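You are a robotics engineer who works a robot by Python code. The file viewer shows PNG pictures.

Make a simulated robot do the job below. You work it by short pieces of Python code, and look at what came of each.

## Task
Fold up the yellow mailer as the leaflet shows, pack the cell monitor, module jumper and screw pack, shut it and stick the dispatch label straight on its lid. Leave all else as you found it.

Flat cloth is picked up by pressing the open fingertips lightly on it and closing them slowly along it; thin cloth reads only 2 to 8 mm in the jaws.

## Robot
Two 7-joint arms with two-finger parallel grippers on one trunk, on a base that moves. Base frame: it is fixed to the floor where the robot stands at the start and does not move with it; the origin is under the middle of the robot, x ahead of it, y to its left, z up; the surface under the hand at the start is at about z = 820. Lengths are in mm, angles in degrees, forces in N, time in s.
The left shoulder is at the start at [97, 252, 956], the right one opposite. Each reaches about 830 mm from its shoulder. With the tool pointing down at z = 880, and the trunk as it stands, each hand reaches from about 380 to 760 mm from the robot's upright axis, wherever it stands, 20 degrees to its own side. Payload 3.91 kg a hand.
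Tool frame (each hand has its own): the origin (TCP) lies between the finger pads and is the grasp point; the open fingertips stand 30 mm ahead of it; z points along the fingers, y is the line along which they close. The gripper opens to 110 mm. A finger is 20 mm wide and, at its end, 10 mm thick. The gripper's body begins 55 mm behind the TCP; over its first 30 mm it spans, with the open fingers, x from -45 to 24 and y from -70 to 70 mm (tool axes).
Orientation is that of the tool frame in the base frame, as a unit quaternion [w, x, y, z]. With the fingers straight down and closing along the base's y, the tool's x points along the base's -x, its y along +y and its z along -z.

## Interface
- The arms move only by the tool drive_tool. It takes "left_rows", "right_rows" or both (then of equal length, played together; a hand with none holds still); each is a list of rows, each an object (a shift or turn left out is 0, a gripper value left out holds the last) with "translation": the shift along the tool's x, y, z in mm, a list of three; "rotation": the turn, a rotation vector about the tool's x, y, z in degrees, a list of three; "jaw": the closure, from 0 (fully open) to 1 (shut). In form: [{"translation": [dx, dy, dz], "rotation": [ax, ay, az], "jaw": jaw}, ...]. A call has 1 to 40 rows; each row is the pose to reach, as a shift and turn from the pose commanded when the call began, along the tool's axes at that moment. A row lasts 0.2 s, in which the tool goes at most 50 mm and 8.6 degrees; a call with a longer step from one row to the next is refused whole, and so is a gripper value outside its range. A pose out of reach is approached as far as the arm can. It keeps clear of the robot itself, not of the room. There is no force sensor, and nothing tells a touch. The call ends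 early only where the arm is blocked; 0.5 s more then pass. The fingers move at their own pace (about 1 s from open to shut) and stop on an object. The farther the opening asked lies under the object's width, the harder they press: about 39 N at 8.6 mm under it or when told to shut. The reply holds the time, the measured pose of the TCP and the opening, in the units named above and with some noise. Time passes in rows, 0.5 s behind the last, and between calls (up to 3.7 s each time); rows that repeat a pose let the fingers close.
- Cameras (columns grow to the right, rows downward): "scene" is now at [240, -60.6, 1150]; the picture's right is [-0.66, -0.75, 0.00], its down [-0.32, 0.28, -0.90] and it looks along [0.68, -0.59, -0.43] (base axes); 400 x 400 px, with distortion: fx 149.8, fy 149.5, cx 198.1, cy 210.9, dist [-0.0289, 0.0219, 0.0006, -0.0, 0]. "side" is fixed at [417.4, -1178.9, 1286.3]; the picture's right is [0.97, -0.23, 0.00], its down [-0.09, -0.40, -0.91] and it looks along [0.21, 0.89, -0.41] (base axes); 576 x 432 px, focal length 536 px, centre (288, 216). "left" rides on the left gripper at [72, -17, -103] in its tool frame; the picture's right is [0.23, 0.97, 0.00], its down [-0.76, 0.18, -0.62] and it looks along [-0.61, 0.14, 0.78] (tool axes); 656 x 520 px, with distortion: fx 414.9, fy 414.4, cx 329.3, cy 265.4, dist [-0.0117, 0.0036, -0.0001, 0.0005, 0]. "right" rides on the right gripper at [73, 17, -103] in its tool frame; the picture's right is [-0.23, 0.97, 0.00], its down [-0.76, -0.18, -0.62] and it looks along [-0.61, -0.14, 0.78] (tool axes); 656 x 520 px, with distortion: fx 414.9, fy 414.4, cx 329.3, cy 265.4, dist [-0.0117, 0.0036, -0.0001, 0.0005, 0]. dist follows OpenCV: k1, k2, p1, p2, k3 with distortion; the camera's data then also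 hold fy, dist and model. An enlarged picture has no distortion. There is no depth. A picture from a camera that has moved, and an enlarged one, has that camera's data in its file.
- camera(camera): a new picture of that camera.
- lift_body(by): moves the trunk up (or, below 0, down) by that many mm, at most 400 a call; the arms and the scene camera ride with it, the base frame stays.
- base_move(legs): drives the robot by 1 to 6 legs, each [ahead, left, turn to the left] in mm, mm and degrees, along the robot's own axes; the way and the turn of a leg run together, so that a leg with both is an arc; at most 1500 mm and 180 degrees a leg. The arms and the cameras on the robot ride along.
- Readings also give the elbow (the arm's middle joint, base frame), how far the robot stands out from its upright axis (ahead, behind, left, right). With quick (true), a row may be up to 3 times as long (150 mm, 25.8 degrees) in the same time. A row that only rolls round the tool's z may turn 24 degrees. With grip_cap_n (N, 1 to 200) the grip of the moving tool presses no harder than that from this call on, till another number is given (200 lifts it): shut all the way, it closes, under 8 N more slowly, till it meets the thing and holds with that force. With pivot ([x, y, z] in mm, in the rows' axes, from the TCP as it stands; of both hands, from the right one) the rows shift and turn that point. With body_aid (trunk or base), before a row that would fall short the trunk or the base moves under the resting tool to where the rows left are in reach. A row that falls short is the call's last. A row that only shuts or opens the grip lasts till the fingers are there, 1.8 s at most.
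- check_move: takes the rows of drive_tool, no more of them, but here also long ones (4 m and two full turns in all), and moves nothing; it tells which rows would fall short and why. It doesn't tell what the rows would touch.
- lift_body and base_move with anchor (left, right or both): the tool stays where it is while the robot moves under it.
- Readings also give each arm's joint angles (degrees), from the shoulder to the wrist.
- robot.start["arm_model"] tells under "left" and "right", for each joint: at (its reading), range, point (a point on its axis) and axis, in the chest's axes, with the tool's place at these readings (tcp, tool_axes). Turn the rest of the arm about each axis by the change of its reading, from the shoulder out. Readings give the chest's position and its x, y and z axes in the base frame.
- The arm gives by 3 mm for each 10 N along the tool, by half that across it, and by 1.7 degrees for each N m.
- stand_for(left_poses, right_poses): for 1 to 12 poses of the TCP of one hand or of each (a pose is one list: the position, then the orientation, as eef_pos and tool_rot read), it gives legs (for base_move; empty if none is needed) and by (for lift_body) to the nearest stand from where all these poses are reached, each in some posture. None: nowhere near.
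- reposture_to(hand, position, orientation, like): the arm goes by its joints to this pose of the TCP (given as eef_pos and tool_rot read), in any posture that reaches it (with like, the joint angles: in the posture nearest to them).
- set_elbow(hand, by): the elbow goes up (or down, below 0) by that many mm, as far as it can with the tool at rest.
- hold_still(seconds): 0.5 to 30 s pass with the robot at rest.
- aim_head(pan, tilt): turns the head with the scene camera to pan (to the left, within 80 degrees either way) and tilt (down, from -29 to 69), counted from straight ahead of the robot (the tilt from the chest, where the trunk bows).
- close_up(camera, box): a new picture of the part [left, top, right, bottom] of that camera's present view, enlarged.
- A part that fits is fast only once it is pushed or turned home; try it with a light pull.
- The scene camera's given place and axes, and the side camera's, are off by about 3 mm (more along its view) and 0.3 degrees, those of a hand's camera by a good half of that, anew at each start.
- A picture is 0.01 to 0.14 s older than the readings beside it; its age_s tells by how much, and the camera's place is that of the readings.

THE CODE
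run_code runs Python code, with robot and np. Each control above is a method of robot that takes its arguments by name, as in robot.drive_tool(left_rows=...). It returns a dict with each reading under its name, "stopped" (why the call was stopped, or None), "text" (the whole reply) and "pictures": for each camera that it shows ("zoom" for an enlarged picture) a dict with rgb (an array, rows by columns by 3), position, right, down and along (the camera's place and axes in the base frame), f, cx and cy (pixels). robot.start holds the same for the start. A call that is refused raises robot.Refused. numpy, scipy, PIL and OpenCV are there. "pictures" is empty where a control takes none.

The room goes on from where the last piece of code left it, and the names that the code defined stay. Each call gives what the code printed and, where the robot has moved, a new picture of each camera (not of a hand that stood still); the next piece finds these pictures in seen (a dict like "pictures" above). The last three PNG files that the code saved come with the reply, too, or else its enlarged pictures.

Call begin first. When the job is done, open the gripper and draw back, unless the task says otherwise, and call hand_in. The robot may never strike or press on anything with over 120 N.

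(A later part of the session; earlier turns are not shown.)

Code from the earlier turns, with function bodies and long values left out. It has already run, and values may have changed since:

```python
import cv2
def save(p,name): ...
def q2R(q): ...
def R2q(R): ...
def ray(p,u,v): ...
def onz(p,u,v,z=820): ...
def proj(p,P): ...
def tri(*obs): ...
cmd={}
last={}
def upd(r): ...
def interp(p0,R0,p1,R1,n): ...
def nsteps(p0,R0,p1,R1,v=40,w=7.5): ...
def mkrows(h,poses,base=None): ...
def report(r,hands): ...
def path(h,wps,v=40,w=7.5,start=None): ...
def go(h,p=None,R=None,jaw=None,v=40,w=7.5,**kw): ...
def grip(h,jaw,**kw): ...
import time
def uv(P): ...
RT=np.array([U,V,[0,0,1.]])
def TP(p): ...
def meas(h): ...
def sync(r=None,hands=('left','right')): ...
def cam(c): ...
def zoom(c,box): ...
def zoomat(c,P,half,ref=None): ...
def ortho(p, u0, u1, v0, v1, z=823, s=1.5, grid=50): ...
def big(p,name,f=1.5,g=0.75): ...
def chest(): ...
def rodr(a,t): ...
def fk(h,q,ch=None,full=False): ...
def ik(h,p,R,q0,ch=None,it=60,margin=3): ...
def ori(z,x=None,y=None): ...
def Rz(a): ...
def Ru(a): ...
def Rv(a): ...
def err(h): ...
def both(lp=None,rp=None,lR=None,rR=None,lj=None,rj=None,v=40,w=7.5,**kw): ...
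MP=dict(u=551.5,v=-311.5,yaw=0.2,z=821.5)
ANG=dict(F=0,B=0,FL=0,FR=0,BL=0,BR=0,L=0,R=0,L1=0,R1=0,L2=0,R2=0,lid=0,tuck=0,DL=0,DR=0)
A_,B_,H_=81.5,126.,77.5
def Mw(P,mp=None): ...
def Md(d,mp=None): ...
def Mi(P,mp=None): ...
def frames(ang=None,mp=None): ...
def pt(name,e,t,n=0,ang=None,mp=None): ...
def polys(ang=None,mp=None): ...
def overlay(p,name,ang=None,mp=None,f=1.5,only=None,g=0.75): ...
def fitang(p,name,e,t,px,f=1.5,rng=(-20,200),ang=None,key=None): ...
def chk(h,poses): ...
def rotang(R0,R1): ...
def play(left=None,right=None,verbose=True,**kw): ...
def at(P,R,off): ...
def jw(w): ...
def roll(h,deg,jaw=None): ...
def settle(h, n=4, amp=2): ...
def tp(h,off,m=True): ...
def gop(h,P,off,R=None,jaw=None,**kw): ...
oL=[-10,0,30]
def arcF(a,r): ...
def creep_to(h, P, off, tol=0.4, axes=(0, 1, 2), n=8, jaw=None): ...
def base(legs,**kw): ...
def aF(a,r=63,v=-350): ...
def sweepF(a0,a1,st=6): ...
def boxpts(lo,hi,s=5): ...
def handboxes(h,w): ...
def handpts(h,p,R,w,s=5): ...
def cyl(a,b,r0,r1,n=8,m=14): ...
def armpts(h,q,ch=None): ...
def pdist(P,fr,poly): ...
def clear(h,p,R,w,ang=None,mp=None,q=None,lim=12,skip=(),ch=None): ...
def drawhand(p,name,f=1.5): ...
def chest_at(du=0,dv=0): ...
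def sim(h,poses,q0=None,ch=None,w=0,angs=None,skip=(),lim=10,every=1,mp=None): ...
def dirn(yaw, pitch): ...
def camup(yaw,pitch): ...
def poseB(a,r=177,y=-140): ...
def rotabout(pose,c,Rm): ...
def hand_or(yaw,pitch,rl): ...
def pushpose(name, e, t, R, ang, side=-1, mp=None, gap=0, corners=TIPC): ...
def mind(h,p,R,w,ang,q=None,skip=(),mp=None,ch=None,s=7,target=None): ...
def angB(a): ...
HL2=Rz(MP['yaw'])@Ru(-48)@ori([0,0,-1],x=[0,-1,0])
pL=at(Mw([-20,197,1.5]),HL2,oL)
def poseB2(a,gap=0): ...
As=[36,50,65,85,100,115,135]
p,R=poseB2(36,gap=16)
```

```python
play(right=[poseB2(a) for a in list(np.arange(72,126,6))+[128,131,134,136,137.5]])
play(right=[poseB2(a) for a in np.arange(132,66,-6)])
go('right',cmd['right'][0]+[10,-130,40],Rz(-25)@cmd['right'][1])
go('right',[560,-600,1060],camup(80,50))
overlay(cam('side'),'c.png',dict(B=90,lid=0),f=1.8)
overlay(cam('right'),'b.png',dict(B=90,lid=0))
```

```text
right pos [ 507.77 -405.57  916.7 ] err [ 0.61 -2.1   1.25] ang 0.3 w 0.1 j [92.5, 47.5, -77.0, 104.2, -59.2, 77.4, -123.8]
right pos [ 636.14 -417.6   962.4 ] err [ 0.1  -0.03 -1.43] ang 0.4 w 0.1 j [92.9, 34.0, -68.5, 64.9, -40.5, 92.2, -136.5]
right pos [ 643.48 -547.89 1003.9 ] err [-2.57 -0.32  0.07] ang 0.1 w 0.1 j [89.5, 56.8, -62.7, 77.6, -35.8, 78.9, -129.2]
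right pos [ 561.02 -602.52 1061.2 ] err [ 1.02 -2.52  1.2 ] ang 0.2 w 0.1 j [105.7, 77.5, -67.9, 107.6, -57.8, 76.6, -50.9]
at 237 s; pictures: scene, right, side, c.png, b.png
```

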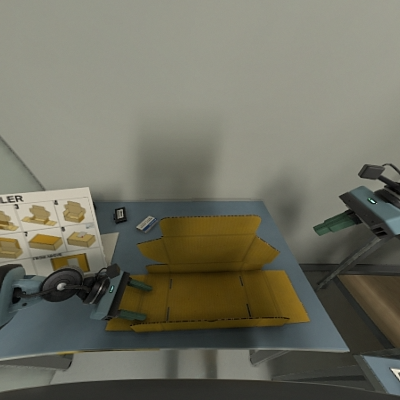

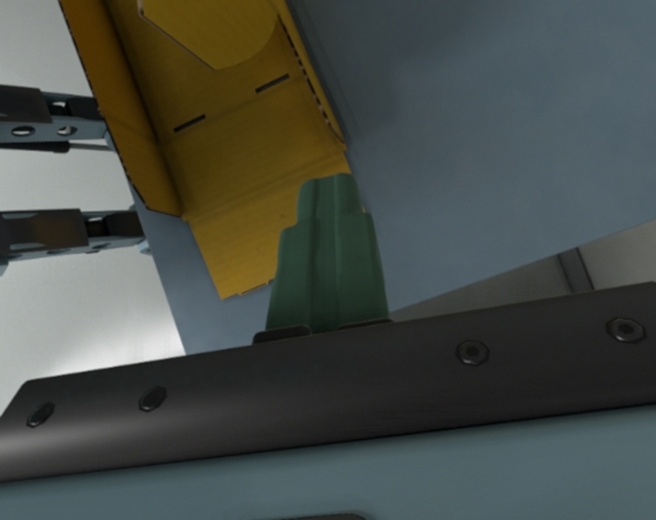

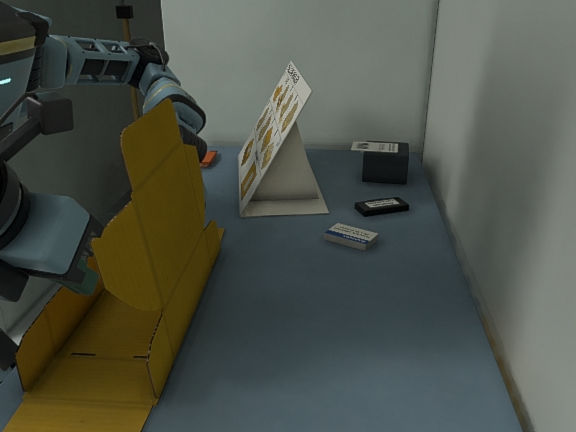

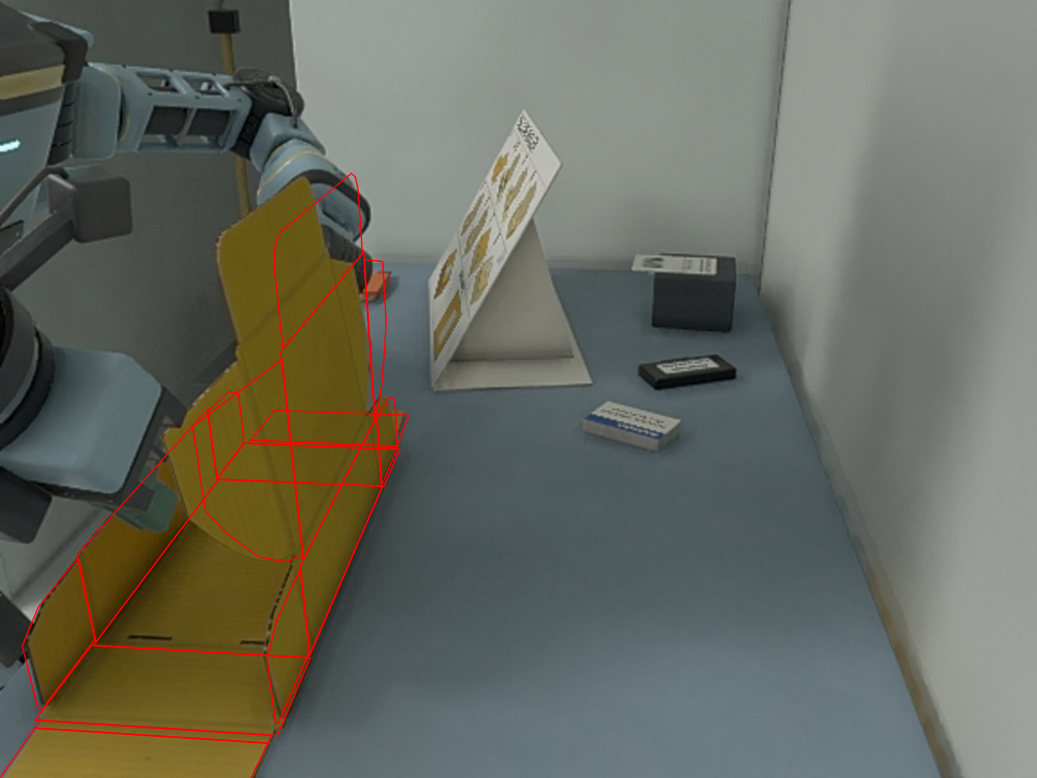

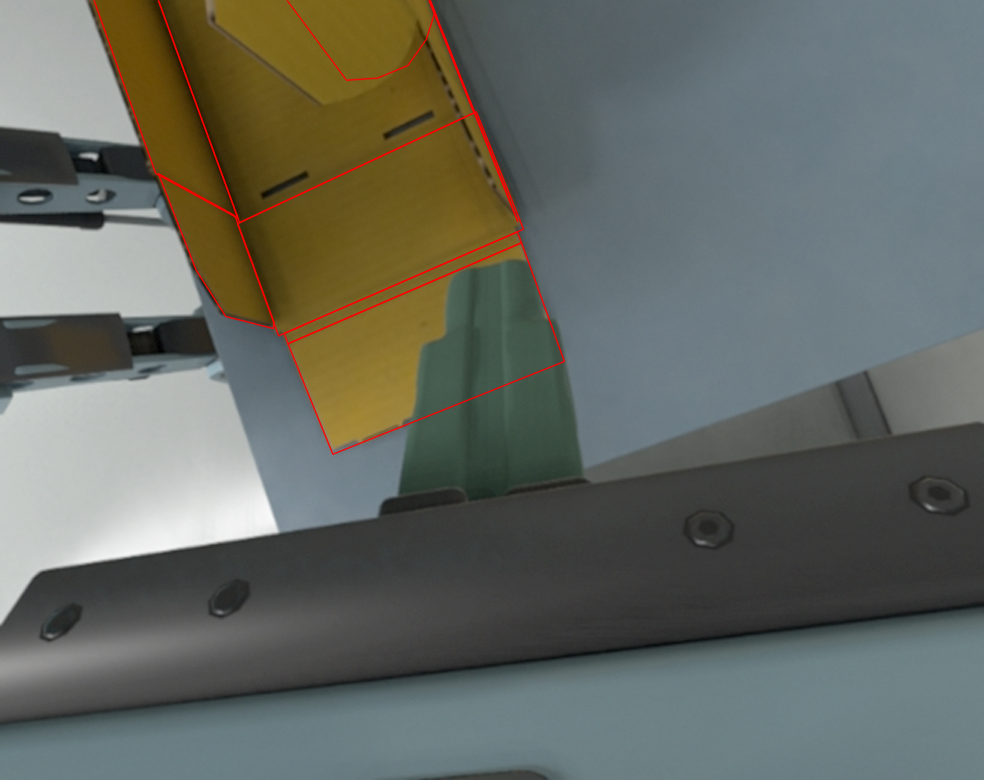

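```python
from scipy.optimize import least_squares
from scipy.spatial import cKDTree
def ymask(p):
    im=cv2.GaussianBlur(p['rgb'],(0,0),0.7); hsv=cv2.cvtColor(im,cv2.COLOR_RGB2HSV)
    m=((hsv[...,0]>=14)&(hsv[...,0]<=34)&(hsv[...,1]>120)&(hsv[...,2]>25)).astype(np.uint8)
    return cv2.morphologyEx(m,cv2.MORPH_OPEN,np.ones((3,3),np.uint8))
def robotmask(p,grow=5):
    M=np.zeros(p['rgb'].shape[:2],np.uint8)
    for h in('left','right'):
        pp,R=meas(h); G=[]
        for k,bs in handboxes(h,last[h+'_gripper_width']).items():
            for lo,hi in bs: G.append(boxpts(lo,hi,15)@R.T+pp)
        G+=list(armpts(h,last[h+'_joint angles']).values())
        pts=fk(h,last[h+'_joint angles'],full=True)[2]; G+=[cyl(pts[1],pts[3],65,55),cyl(pts[3],pts[5],50,50)]
        for P in G:
            Q=P-p['position']; zc=Q@p['along']; ok=(zc>8)&(np.linalg.norm(Q,axis=1)<zc*3.2)
            if ok.sum()<3: continue
            cv2.fillConvexPoly(M,cv2.convexHull(np.clip(proj(p,P[ok]),-5000,5000).astype(np.int32)),1)
    return cv2.dilate(M,np.ones((2*grow+1,2*grow+1),np.uint8))
def contourpts(p,step=3):
    m=ymask(p); cs,_=cv2.findContours(m,cv2.RETR_EXTERNAL,cv2.CHAIN_APPROX_NONE)
    P=np.concatenate([c[:,0] for c in cs if len(c)>60])[::step]; rm=robotmask(p); h,w=m.shape
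    ok=(rm[P[:,1],P[:,0]]==0)&(P[:,0]>3)&(P[:,1]>3)&(P[:,0]<w-4)&(P[:,1]<h-4)
    return P[ok].astype(float)
def edgedist(p,X,ang,mp):
    A=[];B=[]
    for k,P in polys(ang,mp).items():
        Q=np.concatenate([np.linspace(P[i],P[(i+1)%len(P)],3,endpoint=False) for i in range(len(P))]); A.append(Q);B.append(np.roll(Q,-1,0))
    A=np.concatenate(A);B=np.concatenate(B)
    def okf(Q): Q=Q-p['position']; z=Q@p['along']; return (z>15)&(np.linalg.norm(Q,axis=1)<z*2.6)
    ok=okf(A)&okf(B); A=A[ok];B=B[ok]; dep=((A+B)/2-p['position'])@p['along']
    a=proj(p,A);b=proj(p,B);D=b-a
    s=np.clip(((X[:,None]-a)*D).sum(2)/np.maximum((D*D).sum(1),1e-9),0,1); d=np.linalg.norm(X[:,None]-a-s[...,None]*D,axis=2)
    i=d.argmin(1); return d[np.arange(len(X)),i]*dep[i]/p['f']
def fit(pics,keys,commit=True,scales=(6,2.5,1.2)):
    Xs=[contourpts(p) for p in pics]
    x0=np.array([MP[k] if k in MP else ANG[k] for k in keys],float)
    def un(x): return {**ANG,**{k:v for k,v in zip(keys,x) if k in ANG}},{**MP,**{k:v for k,v in zip(keys,x) if k in MP}}
    Xs=[X[edgedist(p,X,ANG,MP)<30] for p,X in zip(pics,Xs)]
    def res(x):
        a,m=un(x); return np.concatenate([edgedist(p,X,a,m) for p,X in zip(pics,Xs) if len(X)]+[0.02*(x-x0)])
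    x=x0.copy()
    for sc in scales: x=least_squares(lambda d:res(x+d),np.zeros(len(x)),loss='cauchy',f_scale=sc,diff_step=None,x_scale=1.0,max_nfev=25).x+x
    r=res(x); print('fit',{k:round(float(v),1) for k,v in zip(keys,x)},'n',len(r),'med %.2f'%np.median(r))
    if commit:
        a,m=un(x); ANG.update(a); MP.update(m)
    return dict(zip(keys,x))
def look(keys,cams=('side','scene'),show=True,commit=True):
    c=Mw([0,0,90]); pics=[]
    for k in cams:
        if k=='side': pics.append(zoomat('side',c,230))
        elif k=='scene': pics.append(zoomat('scene',c,125))
        else: pics.append(cam(k))
    if keys: fit(pics,keys,commit)
    if show:
        for p,n in zip(pics[-3:],'abc'): overlay(p,n+'.png',f=2.4 if p['rgb'].shape[0]==400 else 1.6)
    return pics
ANG.update(B=95,lid=4,DR=35)
t0=time.time(); pics=look(['u','v','yaw','F','B','lid','DR','DL','tuck','BR','BL','FR','FL'],('side','scene','right')); print(time.time()-t0)
```

```text
fit {'u': 488.5, 'v': -304.0, 'yaw': 1.5, 'F': 89.2, 'B': 96.1, 'lid': 1.2, 'DR': 32.7, 'DL': 4.7, 'tuck': 3.0, 'BR': -3.6, 'BL': 0.4, 'FR': 3.0, 'FL': -7.9} n 684 med 0.74
20.14562177658081
at 237 s; pictures: a.png, b.png, c.png
```

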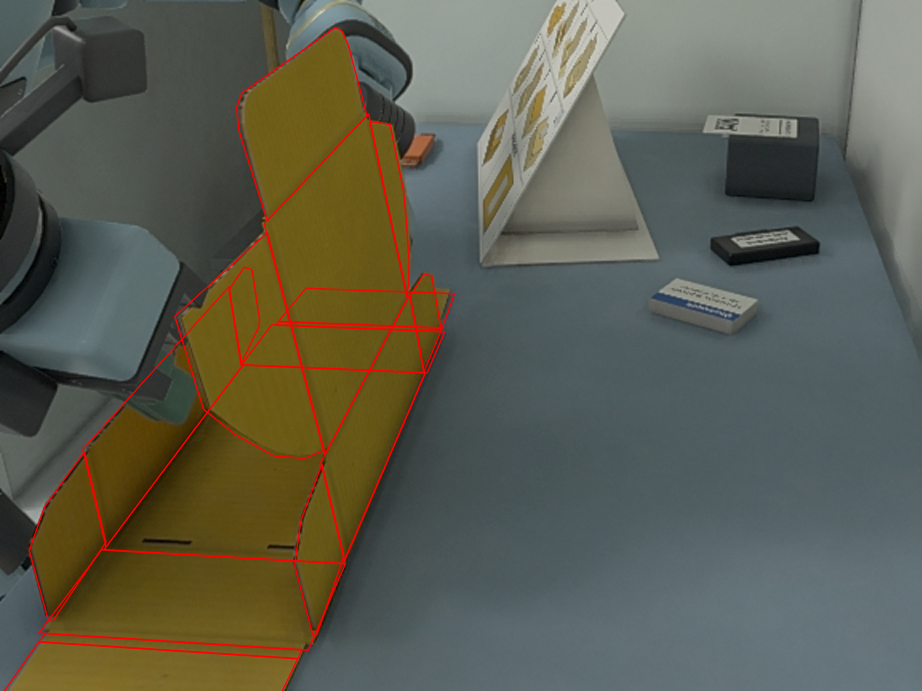

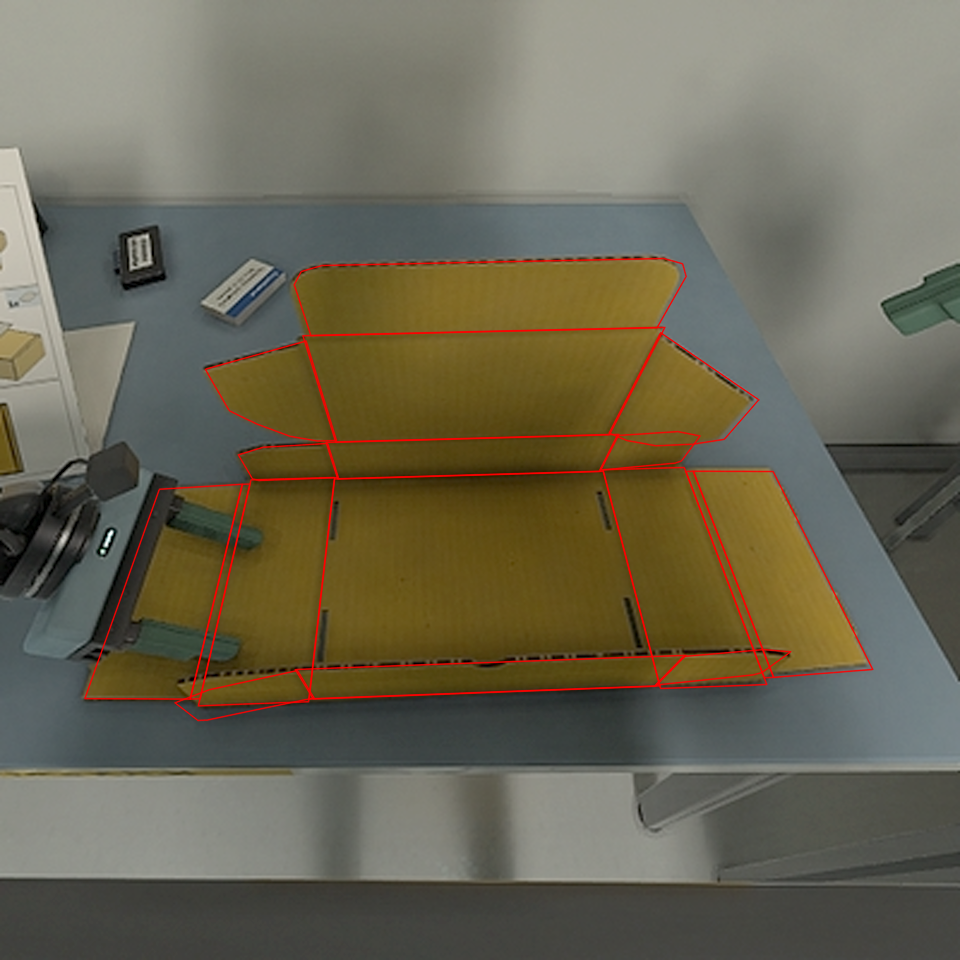

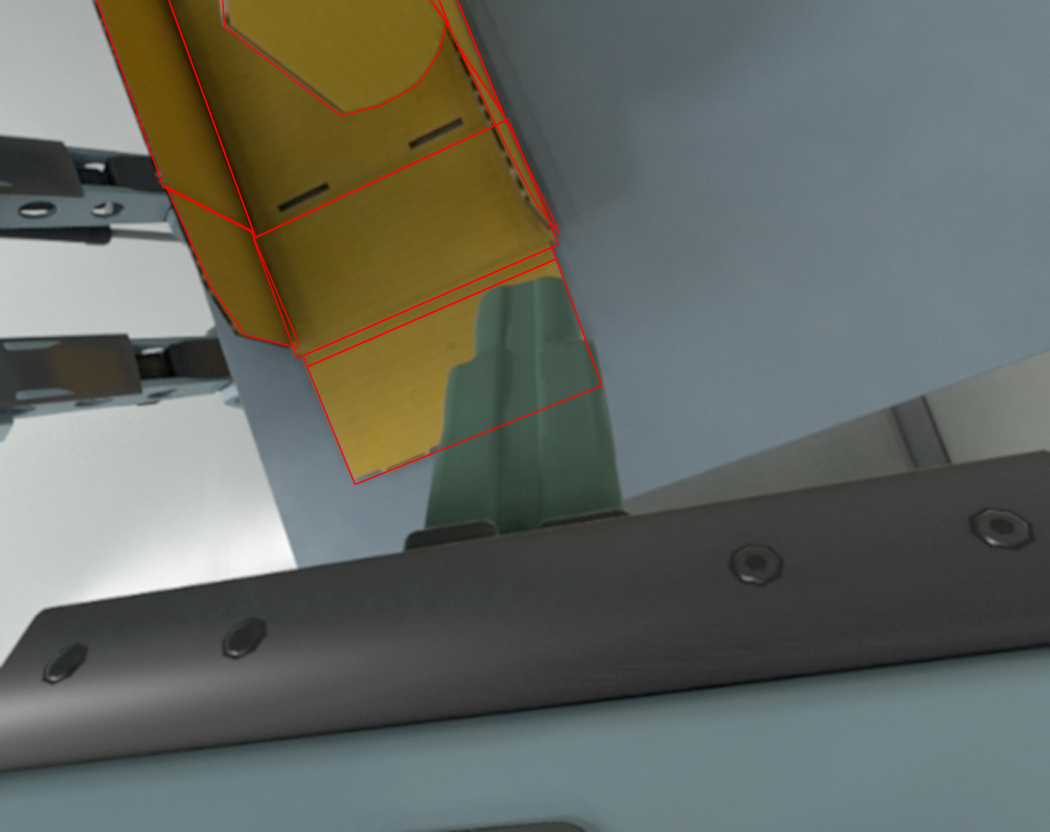

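```python
ANG.update(BR=0,BL=0,FR=0,FL=0,DL=0,tuck=0,F=89.5,lid=2)
def graspD(side,ang,e=42,t=105,pitch=12):
    o,E,T_,N=frames(ang)['D'+side]; z=-E*np.cos(np.radians(pitch))-T_*np.sin(np.radians(pitch))
    return o+e*E+t*T_,ori(z,x=T_)
seq=[dict(B=96,lid=2,DR=33),dict(B=90,lid=0,DR=0),dict(B=90,lid=0,DR=-25),dict(B=88,lid=-35,DR=0),dict(B=88,lid=-70,DR=0),dict(B=60,lid=-20,DR=0)]
sim('right',[graspD('R',a) for a in seq],w=3,angs=seq,skip=['DR'],lim=15)
p,R=graspD('R',ANG)
go('right',p-R[:,2]*90,R,jw(50))
settle('right')
overlay(cam('right'),'a.png')
```

```text
0 [ 529. -452.  999.] e0 [ 54  76 -50 135 -58   3 -63] el [ 229 -844 1068] ['f+/lid 8', 'f-/lid 8']
1 [ 574. -458. 1004.] e0 [ 61  54 -35 104 -47  64 -69] el [ 309 -783  990] ['f+/lid 8', 'f-/lid 8']
2 [ 592. -453. 1004.] e0 [ 76  39 -42  81 -45  95 -78] el [ 388 -722  993] ['f+/lid 8', 'f-/lid 8']
3 [ 640. -456.  982.] e0 [ 75  43 -47  79 -42  77 -44] el [ 376 -737  996] ['f+/lid 8', 'f-/lid 8']
4 [ 677. -455.  931.] e0 [ 81  32 -55  53 -35  90 -24] el [ 417 -683  994] ['f+/lid 8', 'f-/lid 8']
5 [ 693. -455.  956.] e0 [ 83  32 -52  54 -40  88 -41] el [ 424 -684 1005] ['f+/lid 8', 'f-/lid 8']
right pos [ 480.7  -530.17 1011.9 ] err [ 0.   -2.45  1.26] ang 0.3 w 49.8 j [103.0, 99.0, -101.8, 137.8, 13.5, 18.9, -131.5]
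right bias [ 0.33 -0.9   1.51] [ 0.   -0.11  0.13]
at 241 s; pictures: scene, right, side, a.png
```

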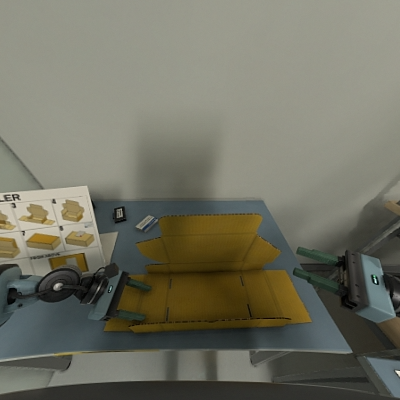

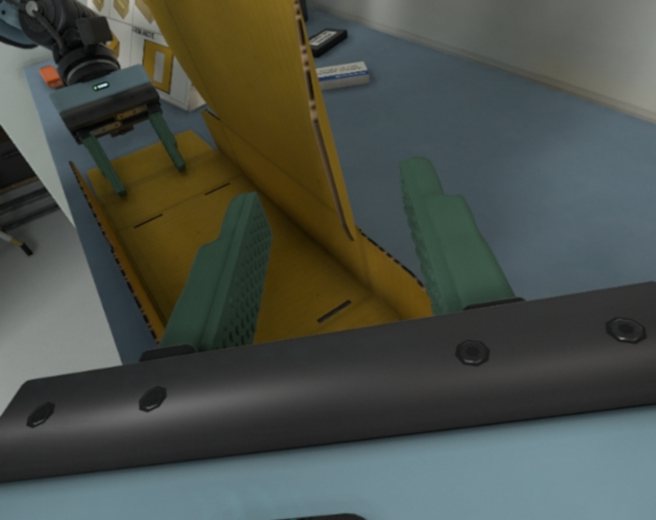

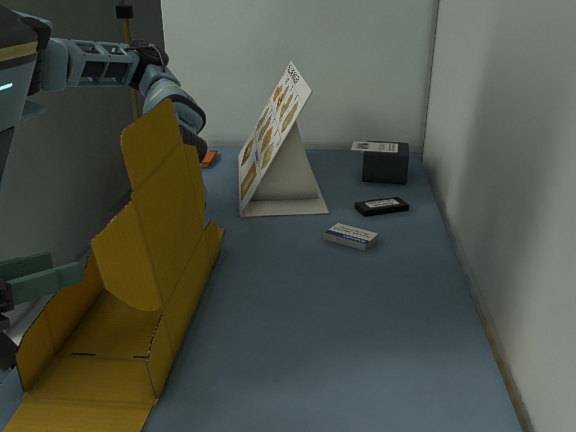

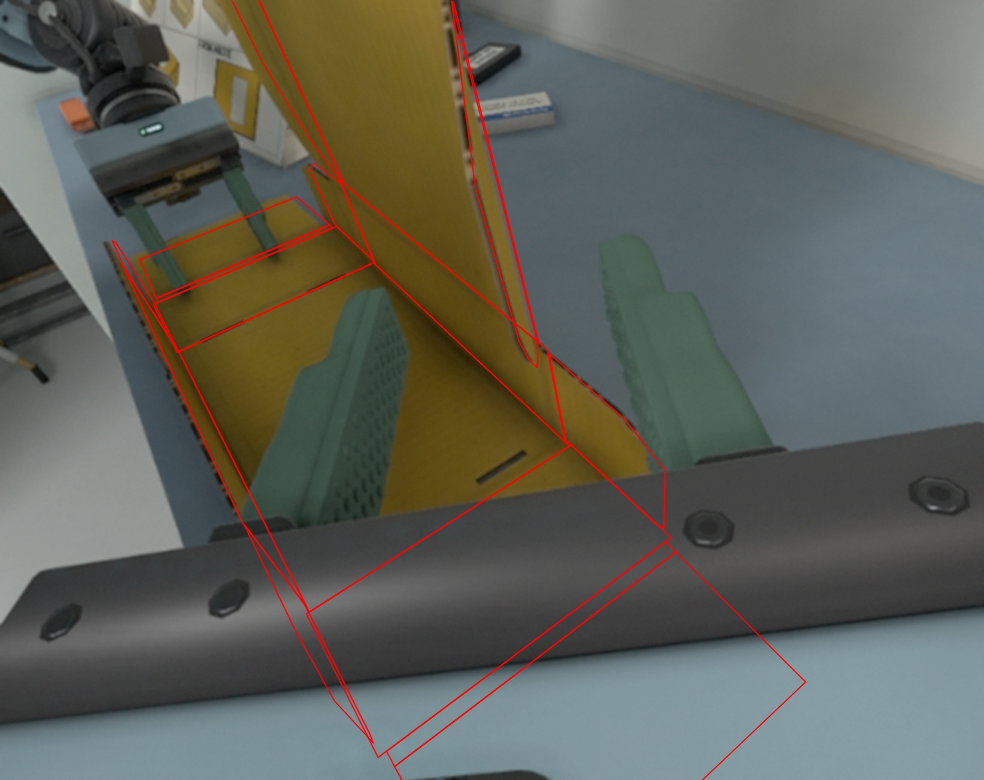

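```python
print(RT@last['right_elbow'])
def angpath(fn,seq,v=10,w=4):
    out=[]
    for a,b in zip(seq[:-1],seq[1:]):
        pa,pb=fn(a),fn(b); n=nsteps(pa[0],pa[1],pb[0],pb[1],v,w)
        n=max(n,int(np.ceil(max(abs(b[k]-a[k]) for k in a)/w)))
        out+=[fn({k:a[k]+(b[k]-a[k])*(i+1)/n for k in a}) for i in range(n)]
    return out
gD=lambda a:graspD('R',a,e=40,t=108,pitch=26)
a0=dict(B=ANG['B'],lid=ANG['lid'],DR=ANG['DR'])
p,R=gD(a0)
go('right',p-R[:,2]*80,R,jw(30))
go('right',p,R,v=15)
grip('right',1)
a1=dict(B=89,lid=-5,DR=0); a2=dict(B=89,lid=-60,DR=0)
play(right=angpath(gD,[a0,a1]))
print(RT@last['right_elbow'])
play(right=angpath(gD,[a1,a2]))
overlay(cam('side'),'a.png',a2,f=1.8); overlay(zoomat('scene',Mw([0,0,90]),125),'b.png',a2,f=2.4)
```

```text
[ 145.53 -855.55 1141.9 ]
right pos [ 486.66 -510.85 1031.4 ] err [-0.6   1.44  0.22] ang 0.3 w 29.8 j [60.6, 99.9, -47.0, 143.4, -48.7, 11.1, -56.6]
right pos [ 529.04 -450.11 1001.8 ] err [-0.    0.54 -0.14] ang 0.2 w 29.8 j [49.2, 71.7, -31.3, 139.5, -107.7, 29.5, -6.2]
right pos [ 527.18 -449.93 1002.8 ] err [-1.87  0.73  0.86] ang 0.2 w 2.0 j [49.1, 72.0, -31.2, 139.7, -107.4, 29.3, -6.3]
right pos [ 587.59 -454.74 1007.3 ] err [0.96 0.74 1.4 ] ang 0.4 w 1.9 j [72.3, 51.5, -38.2, 103.0, -59.1, 72.3, -51.9]
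[ 342.42 -772.92 1001.1 ]
right pos [ 672.06 -457.04  952.2 ] err [ 2.28 -3.73  1.35] ang 1.1 w 2.0 j [87.2, 28.5, -50.8, 49.3, -47.0, 101.9, -29.7]
at 250 s; pictures: scene, right, side, a.png, b.png
```

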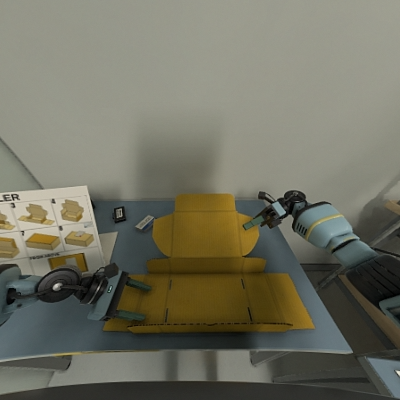

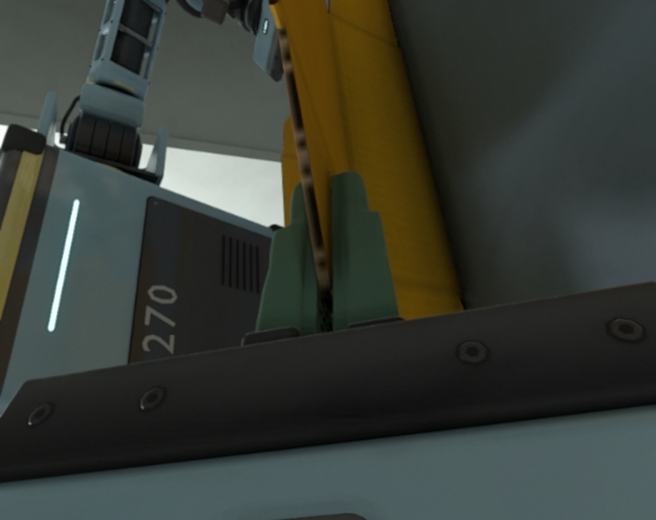

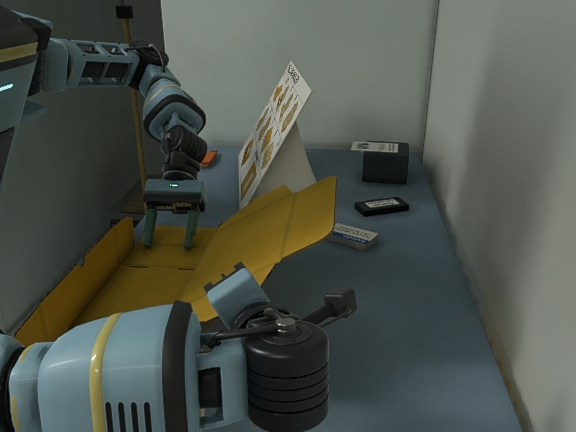

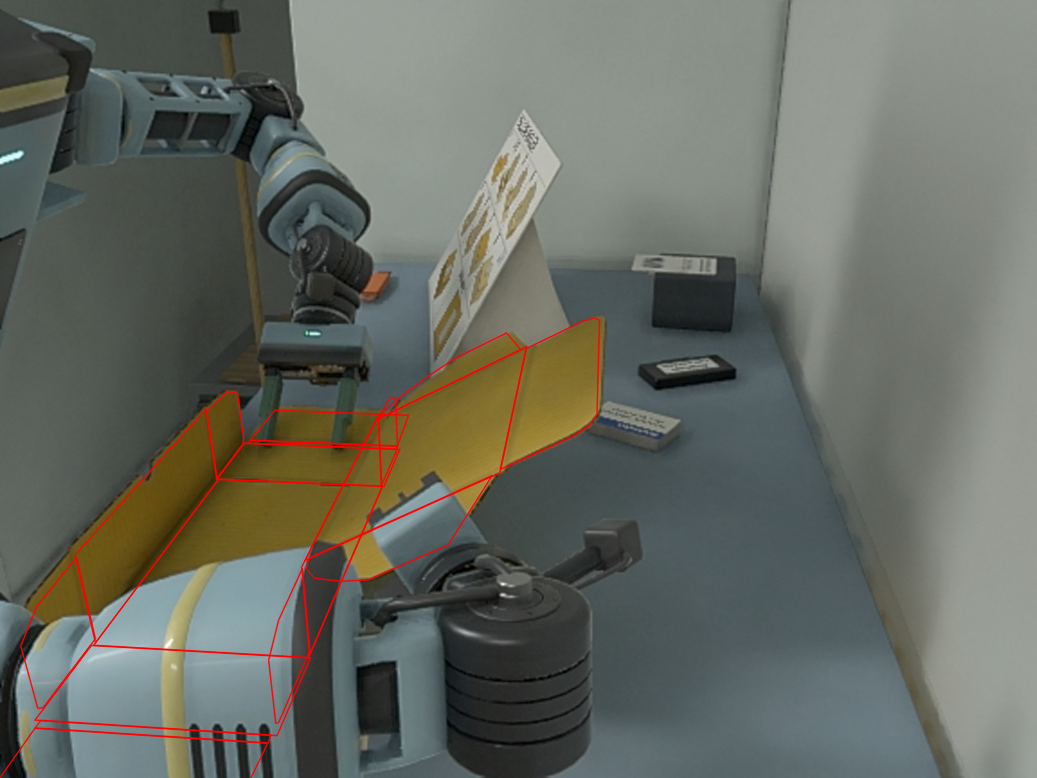

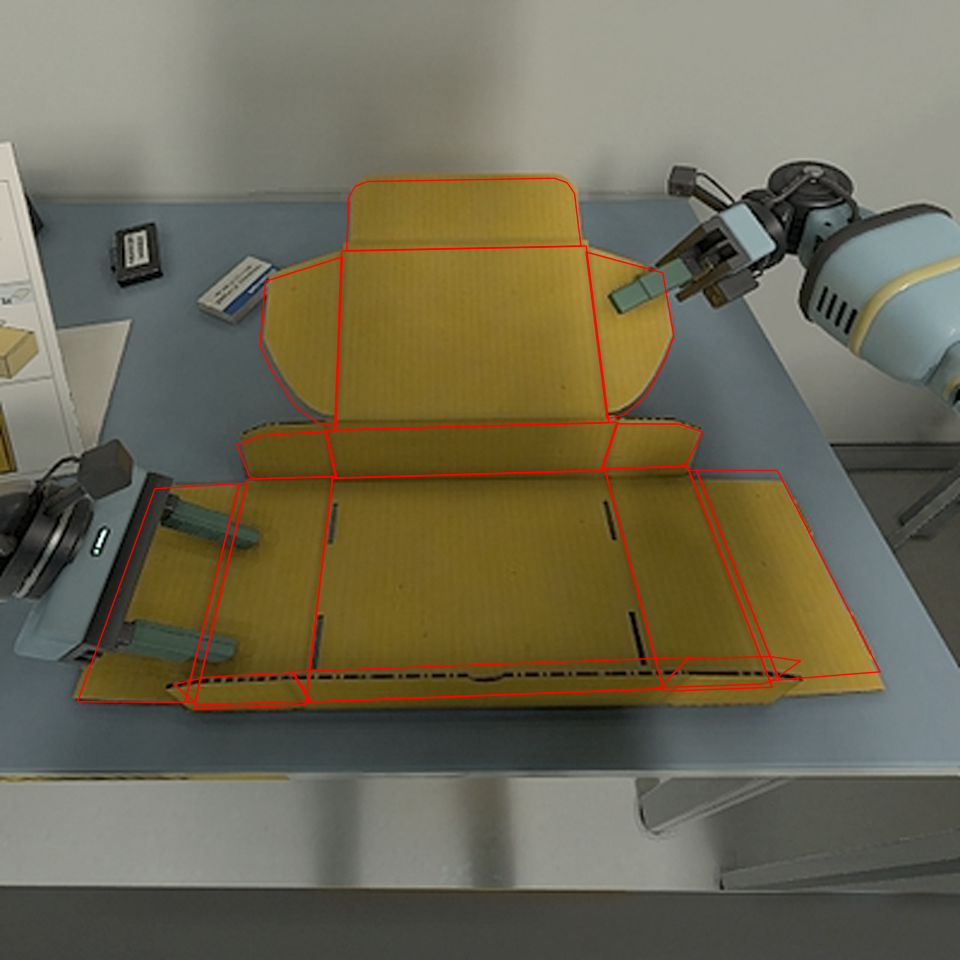

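```python
print('elbow then',fk('right',[49.2,71.7,-31.3,139.5,-107.7,29.5,-6.2],full=True)[2][3])
def report(r,hands):
    for h in hands:
        p,R=meas(h); pc,Rc=cmd[h]
        print(h,'pos',np.round(p,1),'err',np.round(p-pc,1),'ang %.1f'%rotang(Rc,R),'w',r[h+'_gripper_width'],'j',np.round(r[h+'_joint angles']).astype(int),'el',np.round(RT@r[h+'_elbow']).astype(int))
MP.update(u=486,yaw=0.5)
a3=dict(B=88,lid=-35,DR=0)
play(right=angpath(gD,[a2,a3]))
grip('right',jw(60))
p,R=cmd['right']; go('right',p-R[:,2]*75,v=20)
ANG.update(B=88,lid=-35,DR=10)
pics=look(['u','v','yaw','F','B','lid','DR'],('side','scene'))
```

```text
elbow then [ 236.86 -835.96 1038.25]
right pos [ 635.4 -456.5  985.2] err [-1.1  0.2  0.5] ang 0.1 w 1.9 j [ 81  40 -45  78 -52  88 -37] el [ 398 -720 1002]
right pos [ 637.4 -456.5  984.1] err [ 0.9  0.1 -0.6] ang 0.1 w 60.4 j [ 81  40 -45  78 -52  88 -37] el [ 399 -724 1002]
right pos [ 655.5 -523.5 1010.3] err [-1.4  0.4 -0.7] ang 0.1 w 60.4 j [ 86  42 -44  66 -50  99 -40] el [ 407 -732 1028]
fit {'u': 485.0, 'v': -303.9, 'yaw': 0.4, 'F': 87.5, 'B': 86.9, 'lid': -31.4, 'DR': 8.1} n 459 med 1.28
at 255 s; pictures: scene, right, side, a.png, b.png
```

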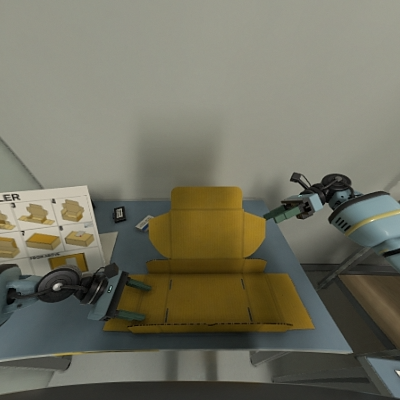

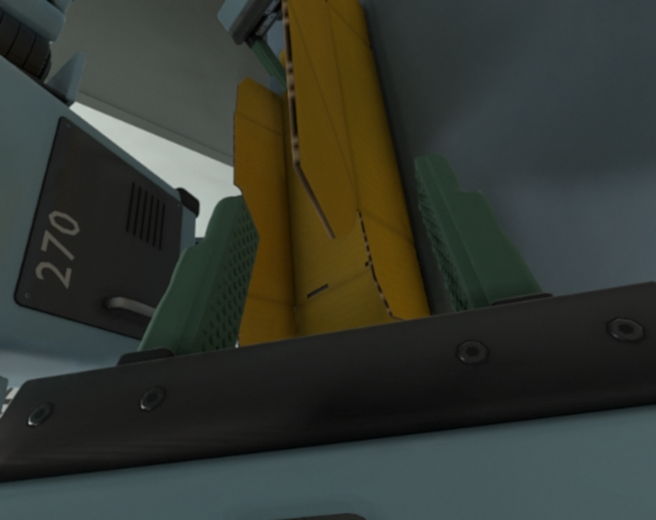

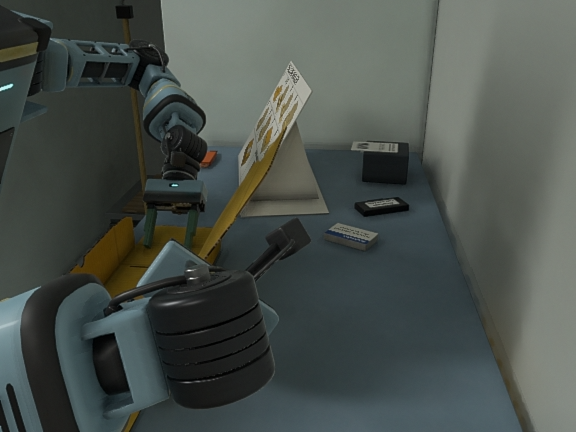

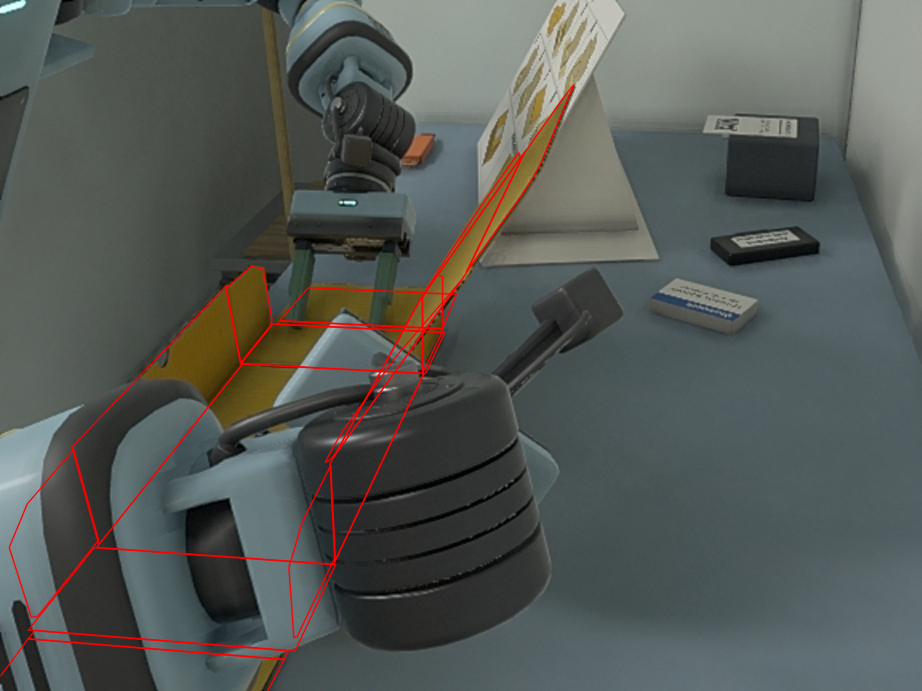

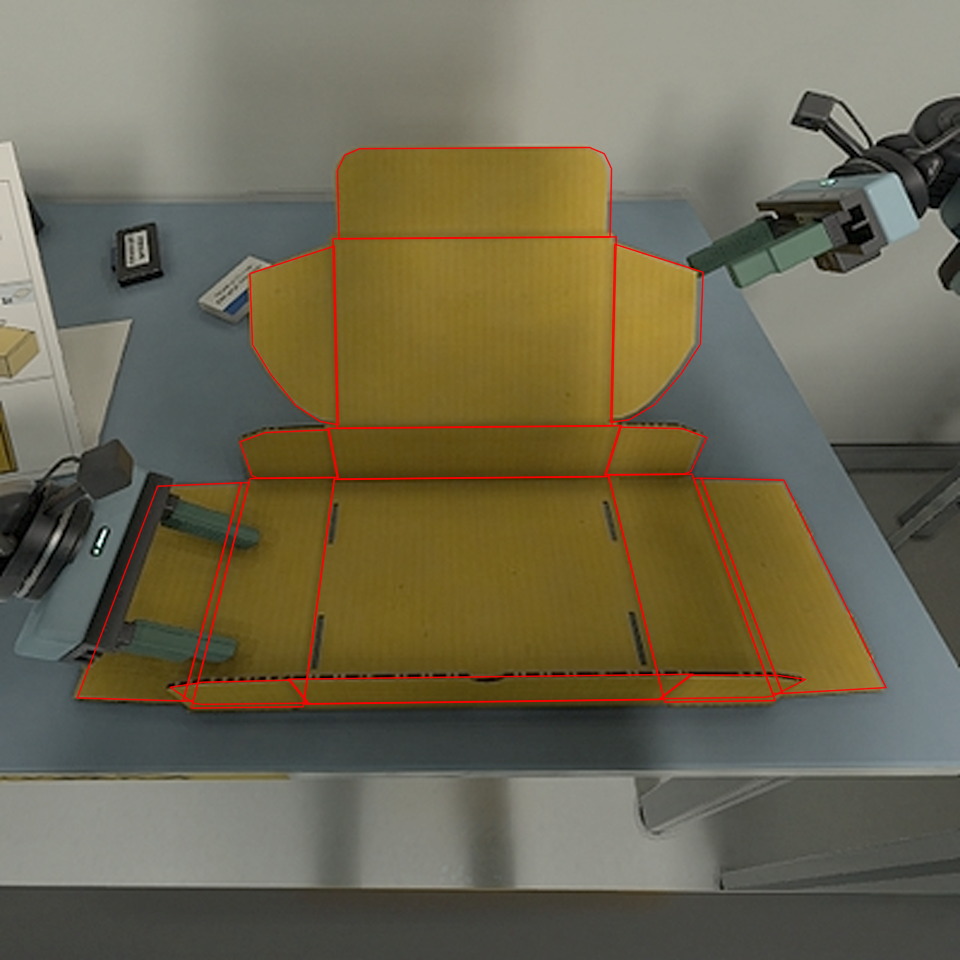

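```python
go('left',cmd['left'][0]+[0,0,15],v=6,verbose=False)
both(cmd['left'][0]+[20,0,110],[600,-590,1050],None,camup(90,50),jw(40),1)
base([[-70,0,0]])
FING=np.array([[x,y,30] for x in(-10,10) for y in(-10,10)],float)
def earpose(name,a,R,e=56,t=32,gap=0): return pushpose(name,e,t,R,{name:a},gap=gap),R
RE=camup(90,50)
As=[0,30,60,90,115,135]
print('FR'); q=sim('right',[earpose('FR',a,RE) for a in As],angs=[dict(FR=a) for a in As],lim=10)
RE2=camup(93,42)
print('BR'); q=sim('right',[earpose('BR',a,RE2) for a in As],angs=[dict(BR=a,FR=90) for a in As],lim=10)
```

```text
left pos [483.4 -95.7 967.1] err [-0.8 -1.8 -0.4] ang 0.2 w 39.7 j [113  73 -96 131 -64  45 -46] el [ 298  290 1133]
right pos [ 599.8 -589.4 1048.7] err [-0.2  0.6 -1.3] ang 0.3 w 0.1 j [ 87  62 -41  96 -66  93 -56] el [ 336 -809 1074]
base None [  39. -269.    0.] -19.8 []
FR
0 [ 391. -502.  876.] e0 [ 57  74 -48 129 -82  57 -50] el [ 172 -838 1053] ['f+/FR -1', 'f-/FR 9']
1 [ 419. -501.  877.] e0 [ 59  70 -48 124 -81  61 -51] el [ 189 -829 1038] ['f+/FR 0', 'f-/FR 9']
2 [ 445. -485.  878.] e0 [ 63  63 -48 119 -83  65 -49] el [ 215 -812 1018] ['f+/FR 0', 'f-/FR 5']
3 [ 459. -455.  879.] e0 [ 66  57 -50 118 -87  67 -44] el [ 240 -793 1001] ['f+/FR 0', 'f-/FR -0']
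4 [ 459. -433.  879.] e0 [ 67  54 -51 118 -90  67 -41] el [ 251 -781  992] ['f+/FR 4', 'f-/FR 0']
5 [ 452. -416.  879.] e0 [ 68  52 -53 120 -93  67 -37] el [ 257 -774  986] ['f+/FR 7', 'f-/FR 0']
BR
0 [ 583. -504.  873.] e0 [ 75  45 -48  81 -74  78 -72] el [ 298 -745  989] ['f+/BR 10', 'f-/BR -0']
1 [ 555. -503.  874.] e0 [ 71  49 -47  89 -74  75 -69] el [ 277 -763  990] ['f+/BR 8', 'f-/BR 0']
2 [ 528. -486.  876.] e0 [ 68  52 -47  97 -75  72 -65] el [ 263 -772  989] ['f+/BR 5', 'f-/BR 0']
3 [ 514. -457.  877.] e0 [ 68  50 -48 102 -77  69 -60] el [ 265 -768  984] ['f+/BR -0', 'f-/BR 0']
4 [ 514. -435.  877.] e0 [ 69  48 -49 102 -80  68 -57] el [ 274 -758  979] ['f+/BR -0', 'f-/BR 5', 'body/DR 6']
5 [ 521. -418.  876.] e0 [ 70  45 -51 101 -81  68 -55] el [ 285 -746  974] ['f+/BR -0', 'f-/BR 7', 'body/DR -1']
at 261 s; pictures: scene, right, left, side
```

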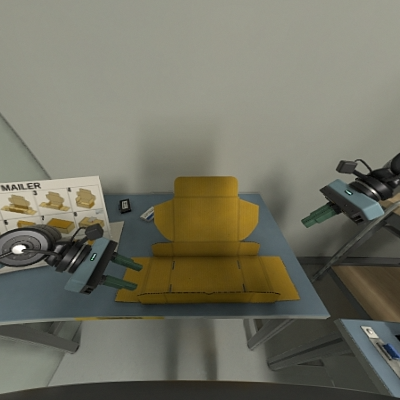

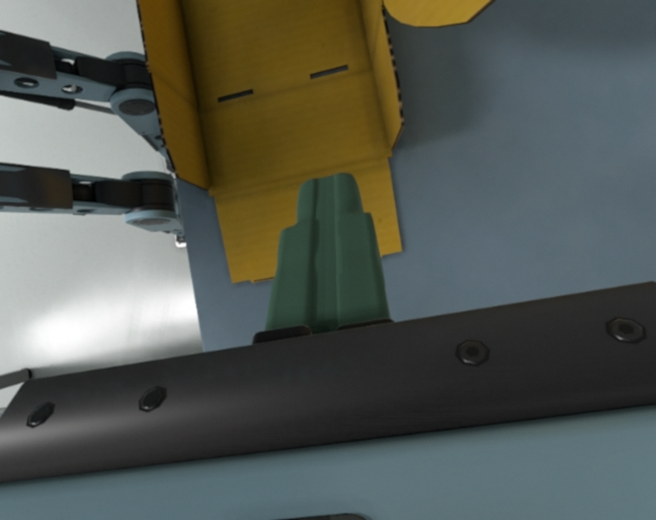

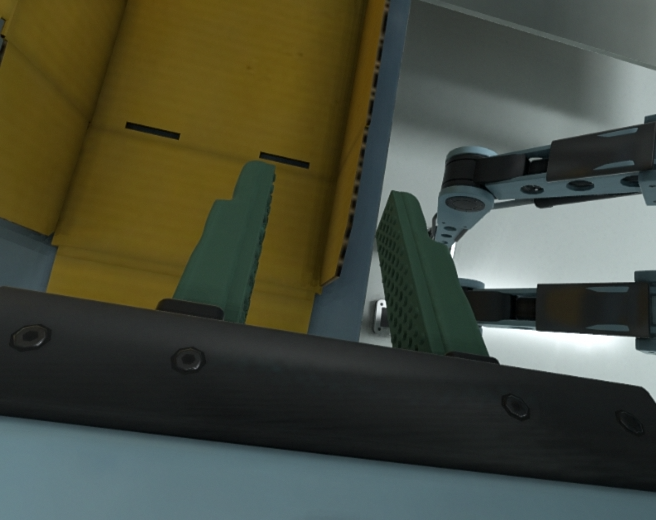

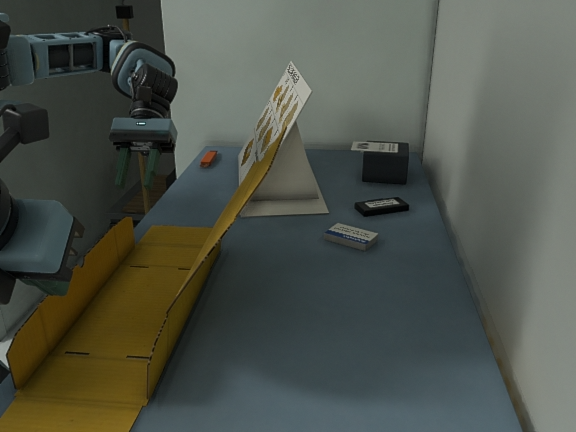

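```python
def elbow(h,by):
    r=upd(robot.set_elbow(hand=h,by=by)); print(h,'elbow',np.round(RT@r[h+'_elbow']),np.round(r[h+'_joint angles']),r['stopped'],'err',err(h))
elbow('right',120)
pics=look(['u','v','yaw','F','B','lid','DR'],('side','left','right'),show=False)
def frontgrip(h,y,tilt=20,z=50):
    sg=1 if h=='left' else -1
    R=Rz(MP['yaw'])@Ru(-sg*tilt)@ori([0,0,-1],x=[0,-sg,0]); return Mw([-A_,y,z]),R
p,R=frontgrip('left',50)
both(p-R[:,2]*85,earpose('FR',0,RE,gap=15)[0]+[0,-30,90],R,RE,jw(40),1)
settle('left');settle('right')
go('left',p,R,v=15); grip('left',1)
go('right',*earpose('FR',0,RE,gap=12),v=20)
```

```text
right elbow [ 240. -820. 1195.] [ 140.   67. -113.   96.  -44.   73.  -70.] None err [-0.03  0.09  0.2 ]
fit {'u': 484.9, 'v': -303.9, 'yaw': 0.4, 'F': 86.0, 'B': 86.8, 'lid': -31.5, 'DR': 11.5} n 667 med 1.06
left pos [ 401.1 -222.9  948.4] err [-1.8  2.5 -3. ] ang 0.2 w 39.7 j [ 124   35 -101  129  -91   61    4] el [ 390  145 1177]
right pos [ 373.8 -531.4  965.5] err [-1.6  0.5  1. ] ang 0.3 w 0.1 j [ 136   87 -116  134  -62   58  -55] el [ 144 -854 1145]
left bias [-0.49  0.4  -1.55] [0.02 0.24 0.13]
right bias [-0.52 -0.8  -0.27] [ 0.19  0.16 -0.12]
left pos [ 403.7 -255.1  871.3] err [ 0.6 -0.7 -0.2] ang 0.4 w 39.7 j [ 117   27 -107  123 -102   56    9] el [ 411  105 1130]
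left pos [ 403.6 -255.1  871.4] err [ 0.5 -0.7 -0.1] ang 0.5 w 2.7 j [ 117   28 -107  123 -102   56    9] el [ 411  105 1130]
right pos [ 376.6 -501.6  873.6] err [-1.8  0.2 -1.1] ang 0.5 w 0.1 j [ 122   77 -123  131  -74   39  -54] el [ 193 -841 1138]
at 273 s; pictures: scene, right, left, side, 339_zoom.png
```

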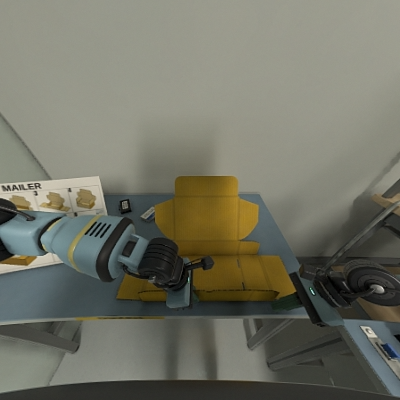

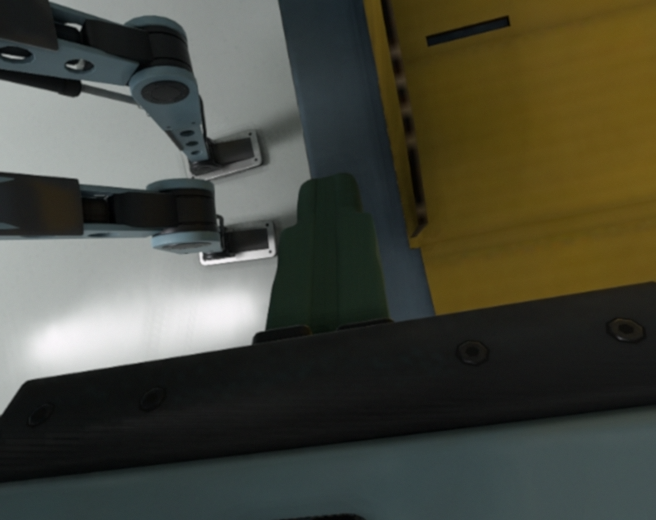

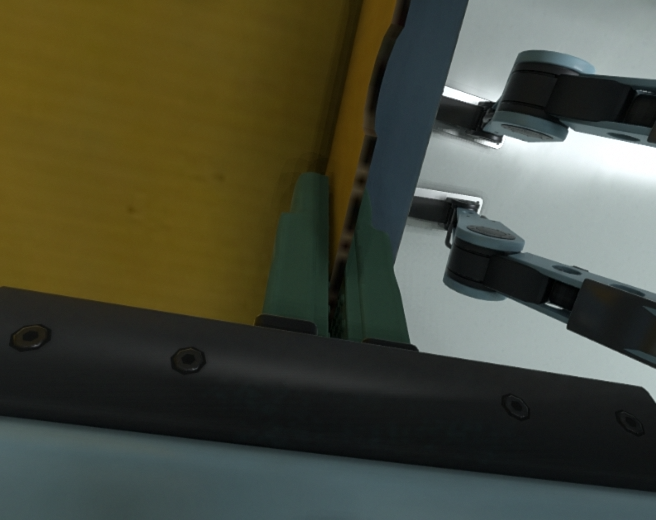

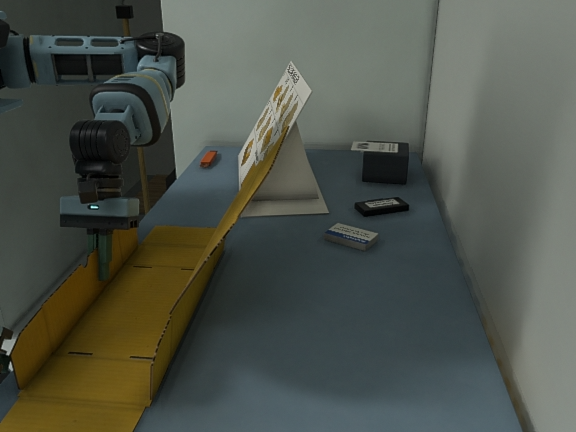

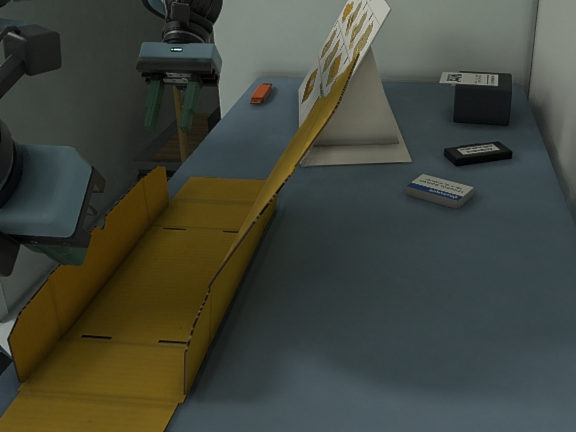

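```python
ANG['F']=90
play(right=[earpose('FR',a,RE) for a in np.linspace(0,133,20)])
overlay(cam('right'),'c.png',dict(FR=133))
play(right=[earpose('FR',a,RE) for a in np.linspace(125,60,7)])
go('right',cmd['right'][0]+[0,-30,60])
ANG['FR']=90
pics=look(['u','v','yaw','FR'],('scene','right'))
```

```text
right pos [ 454.7 -417.3  875.2] err [ 0.3  0.  -1.3] ang 0.5 w 0.1 j [ 122   55 -119  119  -71   33  -44] el [ 312 -783 1147]
right pos [ 447.4 -484.7  876.5] err [1.  0.1 0. ] ang 0.4 w 0.1 j [ 122   66 -118  119  -65   40  -57] el [ 257 -819 1142]
right pos [ 446.  -515.4  935.3] err [-0.3 -0.7 -1.2] ang 0.4 w 0.1 j [ 129   73 -115  121  -60   51  -59] el [ 219 -833 1152]
fit {'u': 484.9, 'v': -303.9, 'yaw': 0.4, 'FR': 91.0} n 345 med 1.76
at 281 s; pictures: scene, right, side, c.png, a.png, b.png
```

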